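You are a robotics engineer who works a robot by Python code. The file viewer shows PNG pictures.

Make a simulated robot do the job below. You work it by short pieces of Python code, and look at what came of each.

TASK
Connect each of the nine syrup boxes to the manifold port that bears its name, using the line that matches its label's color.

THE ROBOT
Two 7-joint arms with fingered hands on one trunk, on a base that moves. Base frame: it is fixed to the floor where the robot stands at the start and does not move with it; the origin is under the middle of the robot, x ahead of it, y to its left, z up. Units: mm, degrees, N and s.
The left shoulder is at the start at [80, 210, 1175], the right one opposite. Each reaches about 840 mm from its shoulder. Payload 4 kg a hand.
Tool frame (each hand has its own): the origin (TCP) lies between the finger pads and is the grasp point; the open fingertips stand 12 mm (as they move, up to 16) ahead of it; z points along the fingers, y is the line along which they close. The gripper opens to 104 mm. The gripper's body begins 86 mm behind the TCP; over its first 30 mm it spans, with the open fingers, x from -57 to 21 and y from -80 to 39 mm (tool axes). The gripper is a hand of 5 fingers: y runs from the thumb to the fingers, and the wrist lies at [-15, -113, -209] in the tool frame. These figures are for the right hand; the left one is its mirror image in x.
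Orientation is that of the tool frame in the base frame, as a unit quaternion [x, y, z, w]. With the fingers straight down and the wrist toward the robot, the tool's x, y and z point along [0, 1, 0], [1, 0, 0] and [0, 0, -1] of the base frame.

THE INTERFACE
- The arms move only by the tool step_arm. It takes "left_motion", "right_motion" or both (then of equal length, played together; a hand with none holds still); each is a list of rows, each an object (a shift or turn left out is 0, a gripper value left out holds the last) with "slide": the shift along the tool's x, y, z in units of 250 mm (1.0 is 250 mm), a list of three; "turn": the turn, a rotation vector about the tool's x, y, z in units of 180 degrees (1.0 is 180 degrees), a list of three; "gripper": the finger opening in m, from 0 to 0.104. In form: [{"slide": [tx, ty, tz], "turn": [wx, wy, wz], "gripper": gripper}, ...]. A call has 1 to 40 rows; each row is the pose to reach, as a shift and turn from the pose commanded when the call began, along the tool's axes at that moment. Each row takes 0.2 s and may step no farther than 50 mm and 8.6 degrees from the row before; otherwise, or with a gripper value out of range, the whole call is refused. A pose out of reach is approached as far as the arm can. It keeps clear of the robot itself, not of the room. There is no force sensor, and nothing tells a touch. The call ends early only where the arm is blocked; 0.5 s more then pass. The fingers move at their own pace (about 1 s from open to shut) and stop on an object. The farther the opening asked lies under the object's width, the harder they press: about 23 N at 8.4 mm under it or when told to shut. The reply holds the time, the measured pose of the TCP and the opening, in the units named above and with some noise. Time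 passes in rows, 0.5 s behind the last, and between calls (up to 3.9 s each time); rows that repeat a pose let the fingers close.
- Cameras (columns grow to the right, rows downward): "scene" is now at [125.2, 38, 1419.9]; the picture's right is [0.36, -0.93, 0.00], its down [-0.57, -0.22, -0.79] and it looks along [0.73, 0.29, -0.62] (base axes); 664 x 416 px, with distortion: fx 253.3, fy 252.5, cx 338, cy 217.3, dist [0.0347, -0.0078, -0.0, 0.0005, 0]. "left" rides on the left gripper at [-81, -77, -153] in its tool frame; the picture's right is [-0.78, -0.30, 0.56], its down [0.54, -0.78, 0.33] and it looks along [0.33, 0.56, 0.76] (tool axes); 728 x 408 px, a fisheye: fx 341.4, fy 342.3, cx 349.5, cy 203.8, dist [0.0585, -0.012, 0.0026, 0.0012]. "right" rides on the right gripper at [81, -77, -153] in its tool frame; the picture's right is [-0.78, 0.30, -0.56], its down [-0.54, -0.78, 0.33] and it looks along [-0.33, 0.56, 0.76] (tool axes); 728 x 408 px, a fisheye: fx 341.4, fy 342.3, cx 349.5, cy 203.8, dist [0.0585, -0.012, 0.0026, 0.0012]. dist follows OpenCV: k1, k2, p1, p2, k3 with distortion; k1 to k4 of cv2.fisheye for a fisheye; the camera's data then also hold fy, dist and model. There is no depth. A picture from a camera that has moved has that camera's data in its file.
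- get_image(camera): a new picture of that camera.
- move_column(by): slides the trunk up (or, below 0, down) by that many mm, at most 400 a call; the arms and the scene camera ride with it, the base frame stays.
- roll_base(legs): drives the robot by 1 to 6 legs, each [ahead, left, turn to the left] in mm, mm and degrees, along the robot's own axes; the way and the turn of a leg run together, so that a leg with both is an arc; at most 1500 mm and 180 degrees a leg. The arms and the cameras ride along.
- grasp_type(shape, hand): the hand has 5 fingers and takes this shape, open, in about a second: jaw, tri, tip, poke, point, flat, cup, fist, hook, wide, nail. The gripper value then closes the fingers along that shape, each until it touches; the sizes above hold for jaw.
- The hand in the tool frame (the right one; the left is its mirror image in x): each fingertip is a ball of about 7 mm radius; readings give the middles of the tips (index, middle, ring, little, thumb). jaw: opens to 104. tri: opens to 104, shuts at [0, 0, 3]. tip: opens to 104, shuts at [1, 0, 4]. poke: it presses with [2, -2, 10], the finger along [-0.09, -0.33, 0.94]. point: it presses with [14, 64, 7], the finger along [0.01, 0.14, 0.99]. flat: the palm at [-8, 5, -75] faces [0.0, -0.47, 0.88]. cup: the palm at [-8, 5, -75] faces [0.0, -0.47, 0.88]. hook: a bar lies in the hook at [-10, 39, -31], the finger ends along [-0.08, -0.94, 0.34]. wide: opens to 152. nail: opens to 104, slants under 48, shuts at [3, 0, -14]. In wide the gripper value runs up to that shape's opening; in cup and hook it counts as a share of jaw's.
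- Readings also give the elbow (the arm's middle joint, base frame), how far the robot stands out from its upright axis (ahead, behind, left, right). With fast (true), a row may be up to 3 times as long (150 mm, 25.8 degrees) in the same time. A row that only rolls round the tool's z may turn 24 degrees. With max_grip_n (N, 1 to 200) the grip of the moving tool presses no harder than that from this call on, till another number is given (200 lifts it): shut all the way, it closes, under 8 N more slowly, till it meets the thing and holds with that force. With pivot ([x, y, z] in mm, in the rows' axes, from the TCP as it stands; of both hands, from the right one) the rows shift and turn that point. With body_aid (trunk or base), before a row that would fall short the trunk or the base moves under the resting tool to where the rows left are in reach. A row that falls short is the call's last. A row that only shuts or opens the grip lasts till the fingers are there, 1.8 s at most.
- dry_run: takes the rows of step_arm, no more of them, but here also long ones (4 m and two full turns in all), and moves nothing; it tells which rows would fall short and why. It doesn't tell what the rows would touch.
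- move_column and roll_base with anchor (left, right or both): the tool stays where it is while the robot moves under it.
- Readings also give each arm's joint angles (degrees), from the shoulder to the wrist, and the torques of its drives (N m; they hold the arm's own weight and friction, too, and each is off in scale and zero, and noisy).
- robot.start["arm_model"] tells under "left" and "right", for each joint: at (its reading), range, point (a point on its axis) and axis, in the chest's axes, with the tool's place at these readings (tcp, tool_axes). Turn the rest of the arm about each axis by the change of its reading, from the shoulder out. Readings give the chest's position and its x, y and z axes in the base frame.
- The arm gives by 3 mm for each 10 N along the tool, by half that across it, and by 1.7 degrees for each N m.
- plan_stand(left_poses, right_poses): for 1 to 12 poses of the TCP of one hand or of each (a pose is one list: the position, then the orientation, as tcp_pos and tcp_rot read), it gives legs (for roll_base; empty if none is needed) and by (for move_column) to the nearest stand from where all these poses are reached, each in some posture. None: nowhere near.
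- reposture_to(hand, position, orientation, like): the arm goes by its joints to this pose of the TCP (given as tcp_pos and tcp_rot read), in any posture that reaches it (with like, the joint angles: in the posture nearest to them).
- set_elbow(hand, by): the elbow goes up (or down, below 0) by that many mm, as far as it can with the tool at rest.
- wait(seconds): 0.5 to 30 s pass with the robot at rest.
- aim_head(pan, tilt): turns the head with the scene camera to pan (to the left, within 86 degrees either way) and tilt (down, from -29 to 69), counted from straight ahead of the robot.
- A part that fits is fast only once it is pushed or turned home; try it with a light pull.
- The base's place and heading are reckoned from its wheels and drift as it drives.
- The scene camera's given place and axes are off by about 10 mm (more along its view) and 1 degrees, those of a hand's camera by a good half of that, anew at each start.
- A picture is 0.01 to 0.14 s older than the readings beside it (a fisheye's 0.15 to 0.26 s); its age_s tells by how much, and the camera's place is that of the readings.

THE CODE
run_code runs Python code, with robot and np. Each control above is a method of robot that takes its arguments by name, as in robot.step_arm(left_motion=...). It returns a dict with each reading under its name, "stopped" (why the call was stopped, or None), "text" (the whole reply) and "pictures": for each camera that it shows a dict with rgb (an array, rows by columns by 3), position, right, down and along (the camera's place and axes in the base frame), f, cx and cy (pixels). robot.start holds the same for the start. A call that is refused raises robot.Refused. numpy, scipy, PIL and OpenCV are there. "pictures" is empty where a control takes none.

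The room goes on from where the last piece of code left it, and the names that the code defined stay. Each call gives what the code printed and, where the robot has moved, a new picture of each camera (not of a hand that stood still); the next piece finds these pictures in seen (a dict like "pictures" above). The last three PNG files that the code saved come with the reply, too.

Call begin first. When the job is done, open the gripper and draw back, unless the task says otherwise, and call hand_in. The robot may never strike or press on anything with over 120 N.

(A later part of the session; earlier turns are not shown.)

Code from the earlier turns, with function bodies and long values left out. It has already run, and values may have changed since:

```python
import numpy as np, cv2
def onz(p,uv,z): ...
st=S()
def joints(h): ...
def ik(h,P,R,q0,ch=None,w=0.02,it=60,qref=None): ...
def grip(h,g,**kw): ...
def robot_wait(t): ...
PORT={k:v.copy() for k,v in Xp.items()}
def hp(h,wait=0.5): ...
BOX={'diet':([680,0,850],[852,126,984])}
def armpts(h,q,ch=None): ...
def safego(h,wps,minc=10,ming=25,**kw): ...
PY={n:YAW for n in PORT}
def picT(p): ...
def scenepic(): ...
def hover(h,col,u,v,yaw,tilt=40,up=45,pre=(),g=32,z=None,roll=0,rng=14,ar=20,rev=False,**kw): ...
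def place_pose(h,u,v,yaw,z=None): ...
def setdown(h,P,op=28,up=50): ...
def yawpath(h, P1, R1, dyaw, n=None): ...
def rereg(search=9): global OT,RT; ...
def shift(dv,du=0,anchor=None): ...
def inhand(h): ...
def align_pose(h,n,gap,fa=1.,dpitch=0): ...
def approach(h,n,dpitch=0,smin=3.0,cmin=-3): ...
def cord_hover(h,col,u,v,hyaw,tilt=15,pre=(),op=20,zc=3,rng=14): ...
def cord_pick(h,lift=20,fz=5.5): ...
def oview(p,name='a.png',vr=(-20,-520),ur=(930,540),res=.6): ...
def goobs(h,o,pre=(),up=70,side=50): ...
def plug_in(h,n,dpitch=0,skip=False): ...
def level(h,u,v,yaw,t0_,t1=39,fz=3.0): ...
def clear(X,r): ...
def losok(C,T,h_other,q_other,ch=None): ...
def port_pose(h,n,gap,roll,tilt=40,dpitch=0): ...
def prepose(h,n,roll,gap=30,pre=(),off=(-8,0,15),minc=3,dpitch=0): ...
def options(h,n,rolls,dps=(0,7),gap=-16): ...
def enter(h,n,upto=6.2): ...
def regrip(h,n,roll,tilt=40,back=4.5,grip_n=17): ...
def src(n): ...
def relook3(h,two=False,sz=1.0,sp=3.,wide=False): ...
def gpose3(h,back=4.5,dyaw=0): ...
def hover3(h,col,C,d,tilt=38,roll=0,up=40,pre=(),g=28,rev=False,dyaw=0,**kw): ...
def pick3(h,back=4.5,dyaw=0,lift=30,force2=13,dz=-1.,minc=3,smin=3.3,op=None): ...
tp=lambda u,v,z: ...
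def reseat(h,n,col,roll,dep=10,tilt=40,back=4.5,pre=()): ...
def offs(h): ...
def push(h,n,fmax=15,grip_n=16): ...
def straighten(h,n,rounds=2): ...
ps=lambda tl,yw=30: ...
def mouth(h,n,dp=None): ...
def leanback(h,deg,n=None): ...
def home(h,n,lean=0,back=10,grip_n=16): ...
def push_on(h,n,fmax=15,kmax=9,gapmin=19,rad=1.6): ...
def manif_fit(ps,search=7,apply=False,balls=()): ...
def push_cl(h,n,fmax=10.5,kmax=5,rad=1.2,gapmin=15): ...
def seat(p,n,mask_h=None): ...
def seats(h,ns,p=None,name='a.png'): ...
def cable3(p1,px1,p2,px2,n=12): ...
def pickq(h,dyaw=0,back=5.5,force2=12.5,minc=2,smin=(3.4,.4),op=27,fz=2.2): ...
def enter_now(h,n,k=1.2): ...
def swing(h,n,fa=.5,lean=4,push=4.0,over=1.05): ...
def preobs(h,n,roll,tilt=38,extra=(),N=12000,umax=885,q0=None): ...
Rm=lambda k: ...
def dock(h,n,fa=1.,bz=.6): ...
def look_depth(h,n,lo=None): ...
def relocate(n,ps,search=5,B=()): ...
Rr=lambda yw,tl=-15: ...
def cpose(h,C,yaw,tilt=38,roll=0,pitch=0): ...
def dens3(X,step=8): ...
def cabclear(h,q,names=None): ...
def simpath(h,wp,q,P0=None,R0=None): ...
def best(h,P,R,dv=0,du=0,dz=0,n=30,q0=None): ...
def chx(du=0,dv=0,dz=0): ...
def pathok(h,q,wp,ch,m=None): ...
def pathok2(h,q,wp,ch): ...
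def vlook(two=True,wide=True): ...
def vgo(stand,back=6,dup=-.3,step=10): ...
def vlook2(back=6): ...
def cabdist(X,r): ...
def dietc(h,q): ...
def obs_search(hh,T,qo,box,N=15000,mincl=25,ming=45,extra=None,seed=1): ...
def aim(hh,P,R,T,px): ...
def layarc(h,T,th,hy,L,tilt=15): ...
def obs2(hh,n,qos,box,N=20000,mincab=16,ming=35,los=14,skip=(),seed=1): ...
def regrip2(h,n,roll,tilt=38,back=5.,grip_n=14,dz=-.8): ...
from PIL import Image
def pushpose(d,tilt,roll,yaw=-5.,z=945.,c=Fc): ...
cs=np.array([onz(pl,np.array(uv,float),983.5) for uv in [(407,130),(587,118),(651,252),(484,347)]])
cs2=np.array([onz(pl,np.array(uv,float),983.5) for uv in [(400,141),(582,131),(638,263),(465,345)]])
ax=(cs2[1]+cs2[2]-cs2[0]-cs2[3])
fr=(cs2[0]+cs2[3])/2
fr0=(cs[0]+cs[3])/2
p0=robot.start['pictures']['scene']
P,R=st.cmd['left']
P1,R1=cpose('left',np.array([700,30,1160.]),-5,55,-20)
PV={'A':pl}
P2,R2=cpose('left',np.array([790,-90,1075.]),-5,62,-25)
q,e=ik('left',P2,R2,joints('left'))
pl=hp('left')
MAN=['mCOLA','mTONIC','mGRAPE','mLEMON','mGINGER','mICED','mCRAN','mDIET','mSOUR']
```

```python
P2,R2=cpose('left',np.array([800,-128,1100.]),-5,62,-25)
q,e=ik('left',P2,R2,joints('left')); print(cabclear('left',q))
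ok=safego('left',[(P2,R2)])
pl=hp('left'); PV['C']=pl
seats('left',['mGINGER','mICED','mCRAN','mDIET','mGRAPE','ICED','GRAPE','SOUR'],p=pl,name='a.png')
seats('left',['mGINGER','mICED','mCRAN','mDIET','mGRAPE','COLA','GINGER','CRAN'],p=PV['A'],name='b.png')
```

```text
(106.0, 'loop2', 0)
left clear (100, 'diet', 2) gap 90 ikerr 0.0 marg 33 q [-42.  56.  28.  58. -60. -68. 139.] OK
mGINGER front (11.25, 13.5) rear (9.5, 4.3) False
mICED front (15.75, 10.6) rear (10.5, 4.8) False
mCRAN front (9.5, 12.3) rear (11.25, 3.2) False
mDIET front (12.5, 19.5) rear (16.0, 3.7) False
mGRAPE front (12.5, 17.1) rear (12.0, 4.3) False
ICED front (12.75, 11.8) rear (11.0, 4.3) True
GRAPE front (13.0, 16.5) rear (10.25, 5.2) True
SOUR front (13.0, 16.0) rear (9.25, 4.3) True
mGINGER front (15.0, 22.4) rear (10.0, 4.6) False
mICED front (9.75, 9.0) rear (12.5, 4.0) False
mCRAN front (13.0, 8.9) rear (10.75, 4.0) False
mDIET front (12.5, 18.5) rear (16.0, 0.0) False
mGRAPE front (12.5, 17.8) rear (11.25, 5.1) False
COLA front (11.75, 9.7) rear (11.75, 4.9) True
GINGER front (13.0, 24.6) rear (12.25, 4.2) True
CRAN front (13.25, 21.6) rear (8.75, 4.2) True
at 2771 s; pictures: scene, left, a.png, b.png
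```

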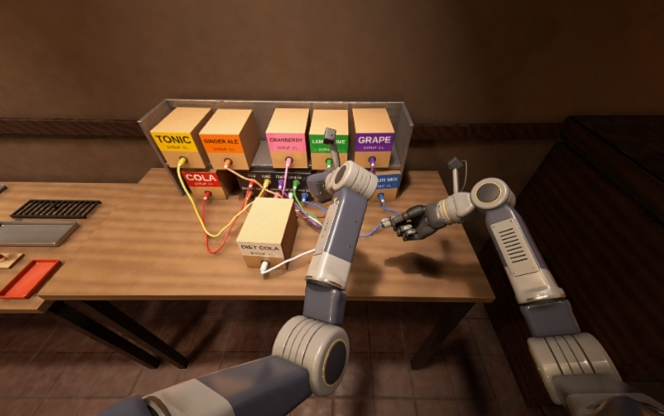

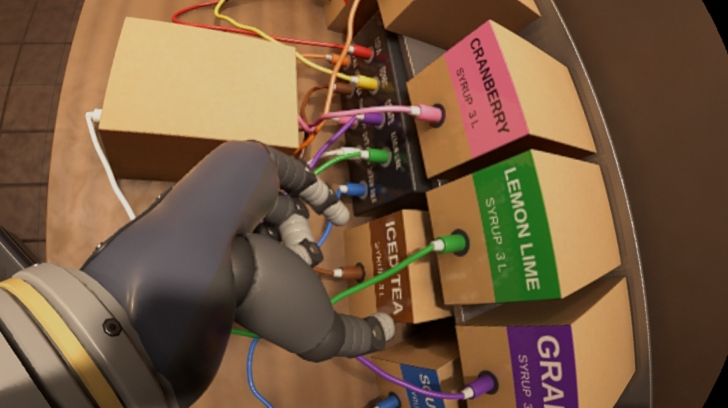

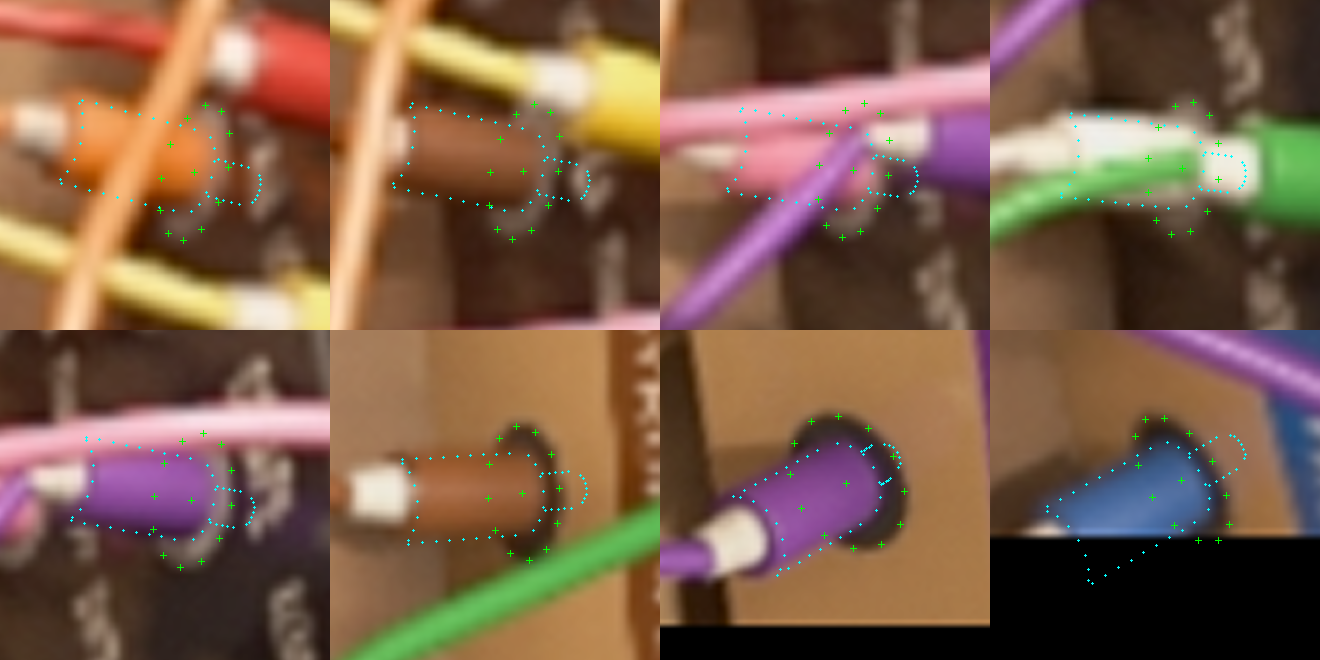

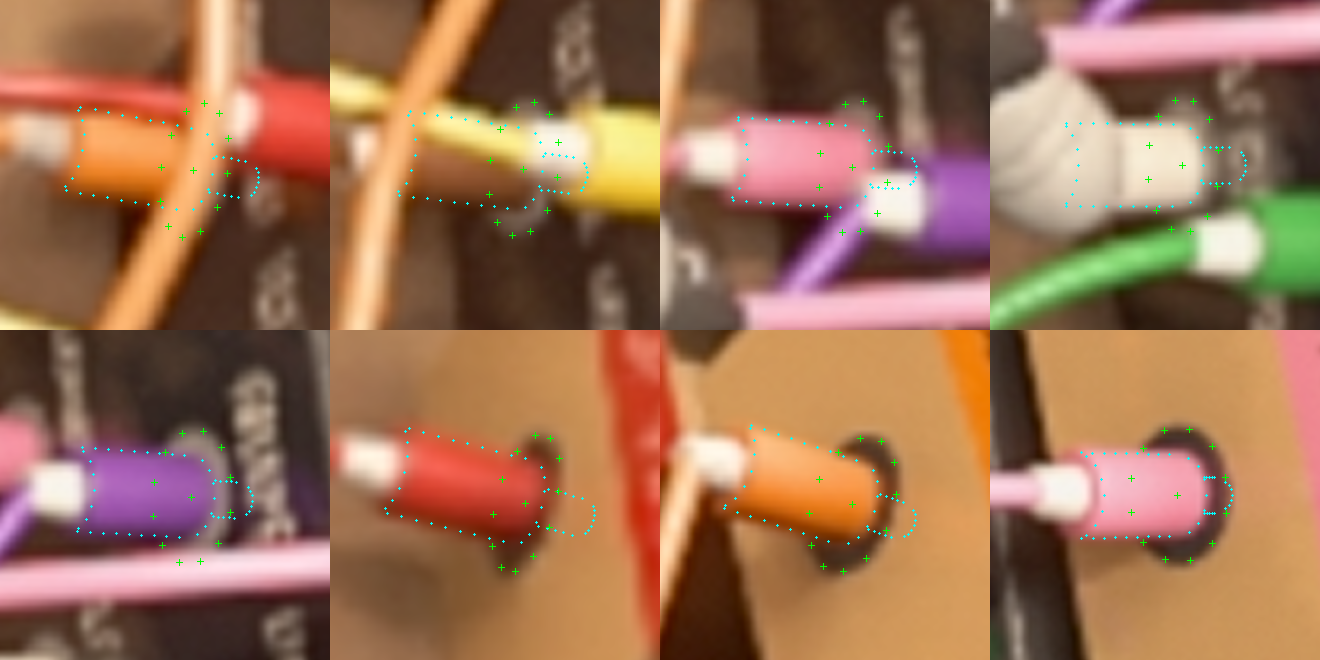

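```python
print(PORT['COLA'],PORT['TONIC'],PORT['GINGER'])
P1,R1=cpose('left',np.array([790,40,1160.]),0,55,-20)
P2,R2=cpose('left',np.array([840,215,1135.]),10,50,-10)
q,e=ik('left',P2,R2,joints('left')); print(cabclear('left',q),e)
ok=safego('left',[(P1,R1),(P2,R2)])
pl=hp('left'); PV['D']=pl
seats('left',['COLA','TONIC','GINGER','mCOLA','mTONIC','mGINGER','mICED','mCRAN'],p=pl,name='a.png')
```

```text
[983.87 345.93 885.71] [ 979.25  370.43 1040.56] [ 965.71  218.12 1040.3 ]
(115.5, 'loop', 0) 0.027707532443331025
left clear (111, 'diet', 5) gap 110 ikerr 0.0 marg 37 q [ -9.  65.  31.  53. -59. -67. 107.] OK
COLA front (12.75, 13.2) rear (12.25, 5.4) True
TONIC front (12.75, 32.0) rear (10.5, 4.4) True
GINGER front (13.5, 31.9) rear (11.5, 4.6) True
mCOLA front (13.0, 21.5) rear (11.25, 5.3) True
mTONIC front (13.25, 25.3) rear (11.5, 4.7) False
mGINGER front (15.25, 24.6) rear (9.25, 4.6) False
mICED front (15.25, 12.6) rear (11.75, 4.7) True
mCRAN front (10.75, 17.3) rear (6.0, 4.1) False
at 2777 s; pictures: scene, left, a.png
```

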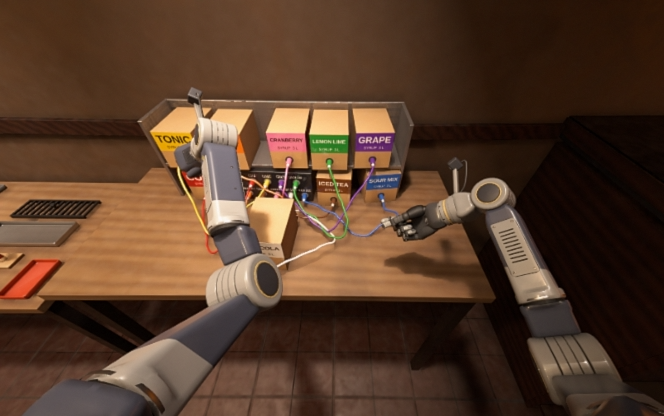

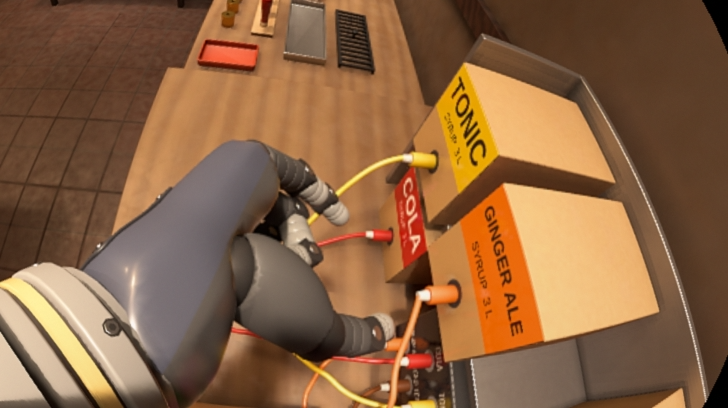

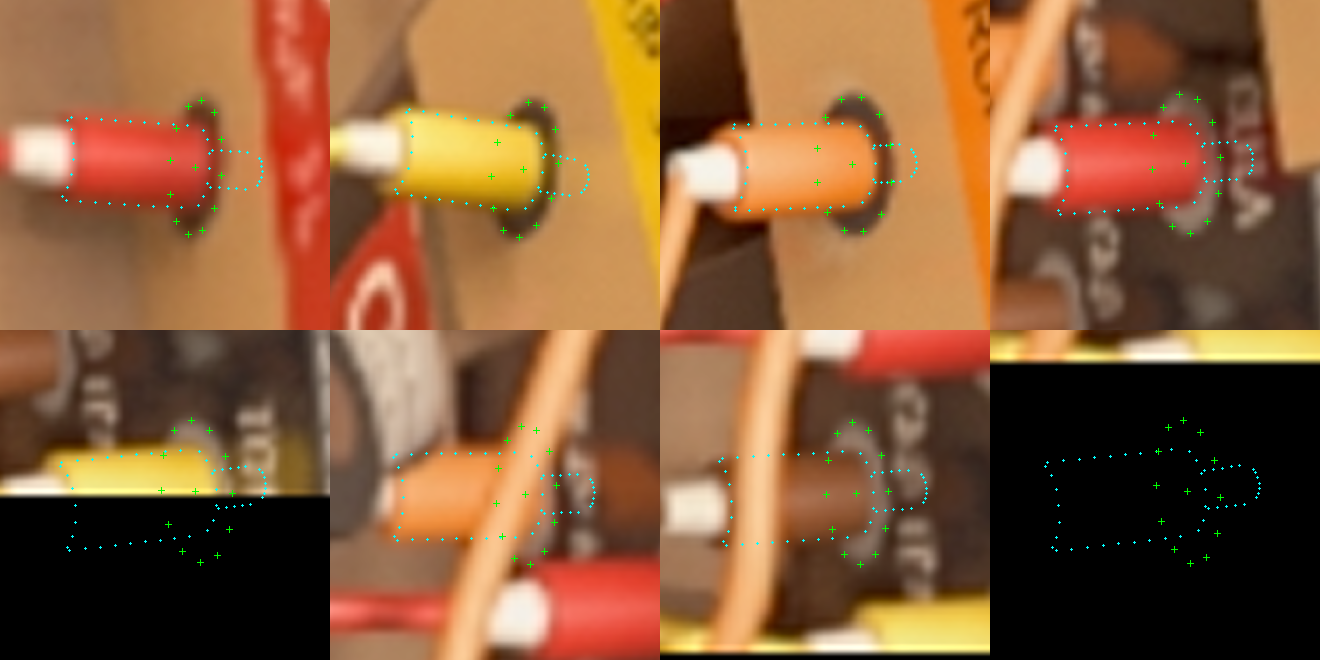

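```python
P1,R1=cpose('left',np.array([720,260,1170.]),5,45,-10)
P2,R2=cpose('left',np.array([580,330,1130.]),0,45,-10)
ok=safego('left',[(P1,R1),(P2,R2)])
P,R=st.cmd['right']
ok=safego('right',[(P+[-60,-40,50],R)])
grip('left',104); grip('right',104)
robot_wait(5)
print(st.r['left_gripper_width'],st.r['right_gripper_width'],clear(*armpts('left',joints('left'))),clear(*armpts('right',joints('right'))))
ps=scenepic(); pr=hp('right',0); pl=hp('left',0)
Image.fromarray(ps['rgb']).crop((130,85,450,305)).resize((1440,990),Image.LANCZOS).save('a.png')
seats('right',['SOUR','ICED','GRAPE','LEMON','mSOUR','mDIET','mLEMON','CRAN'],p=pr,name='b.png')
```

```text
left clear (131, 'GINGER', 1) gap 275 ikerr 0.0 marg 26 q [ -3.  44.  48. 111. -25. -89.  48.] OK
right clear (179, 'table', 2) gap 329 ikerr 0.0 marg 20 q [ 50.  47. -44.  87.  80. -95.  87.] OK
97.9 96.5 (221.4603955125283, 'table', 15) (216.73265500689513, 'table', 2)
SOUR front (3.75, 2.1) rear (15.75, 1.6) False
ICED front (16.25, 8.1) rear (11.5, 3.8) False
GRAPE front (4.0, 3.3) rear (13.75, 2.7) False
LEMON front (3.75, 2.7) rear (9.75, 5.0) False
mSOUR front (12.75, 18.1) rear (12.0, 4.9) False
mDIET front (14.0, 17.1) rear (16.0, 3.0) False
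mLEMON front (11.75, 14.7) rear (11.25, 4.8) False
CRAN front (13.0, 15.3) rear (9.5, 3.7) True
at 2799 s; pictures: scene, right, left, a.png, b.png
```

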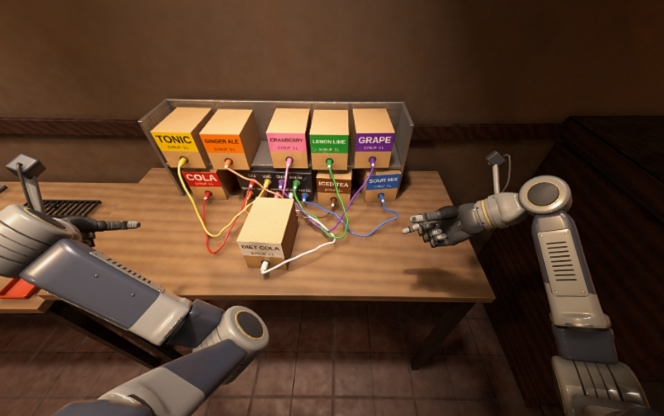

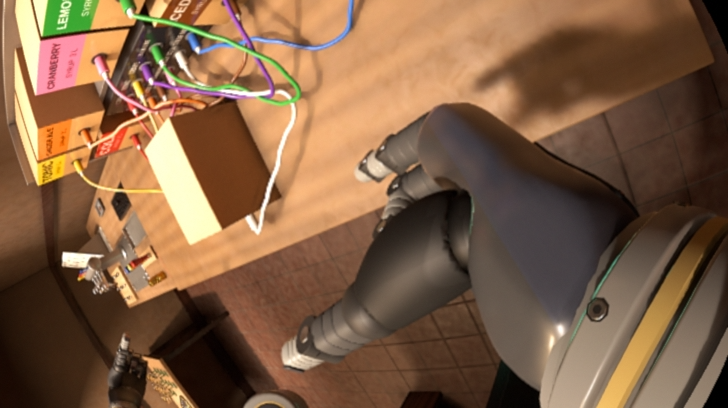

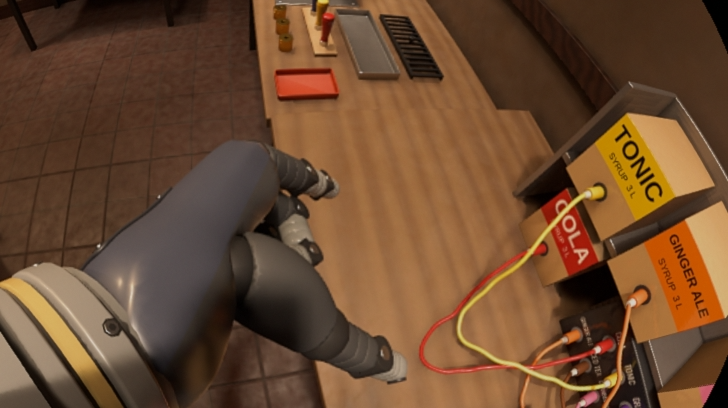

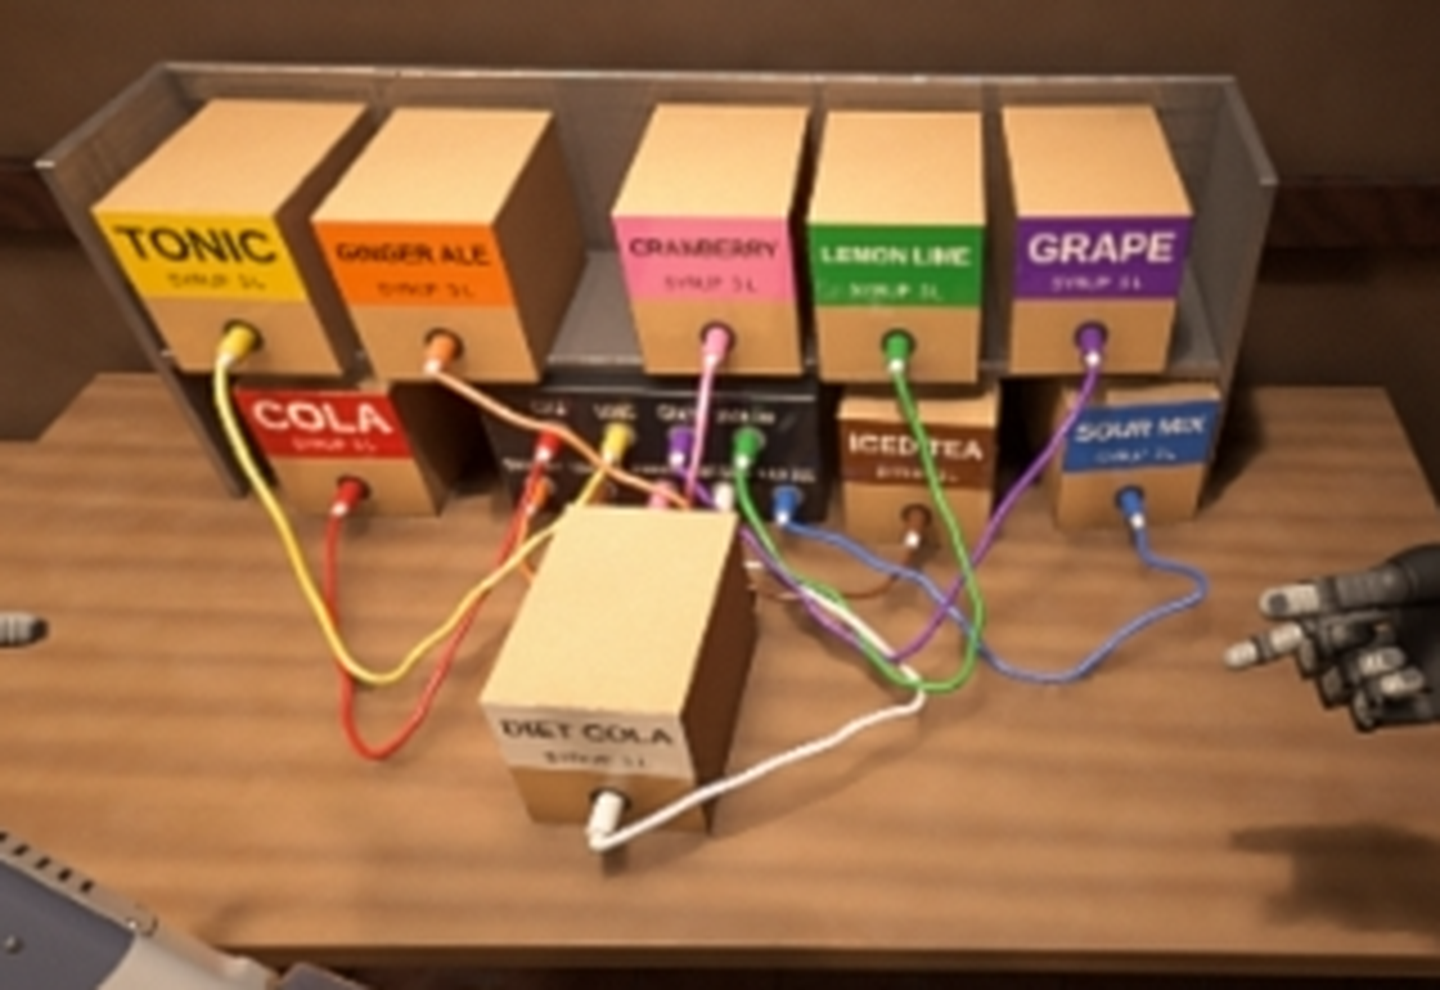

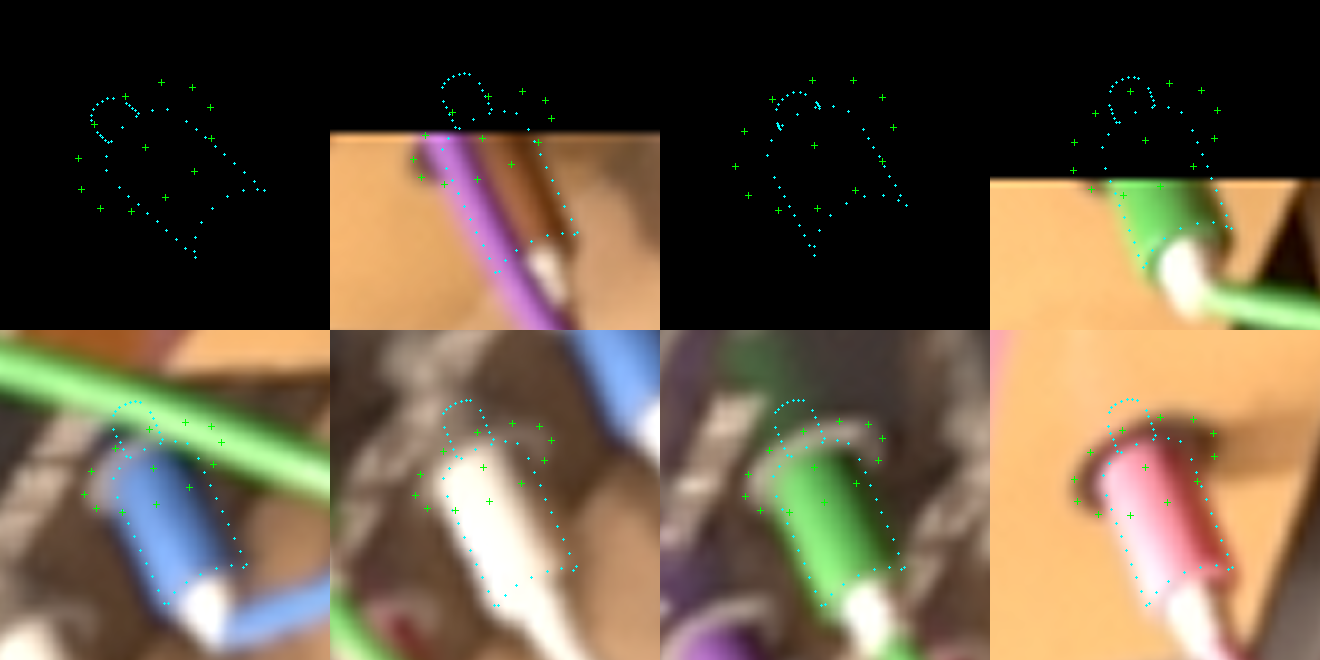

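Request:
hand_in()

```text
Handed in.
```

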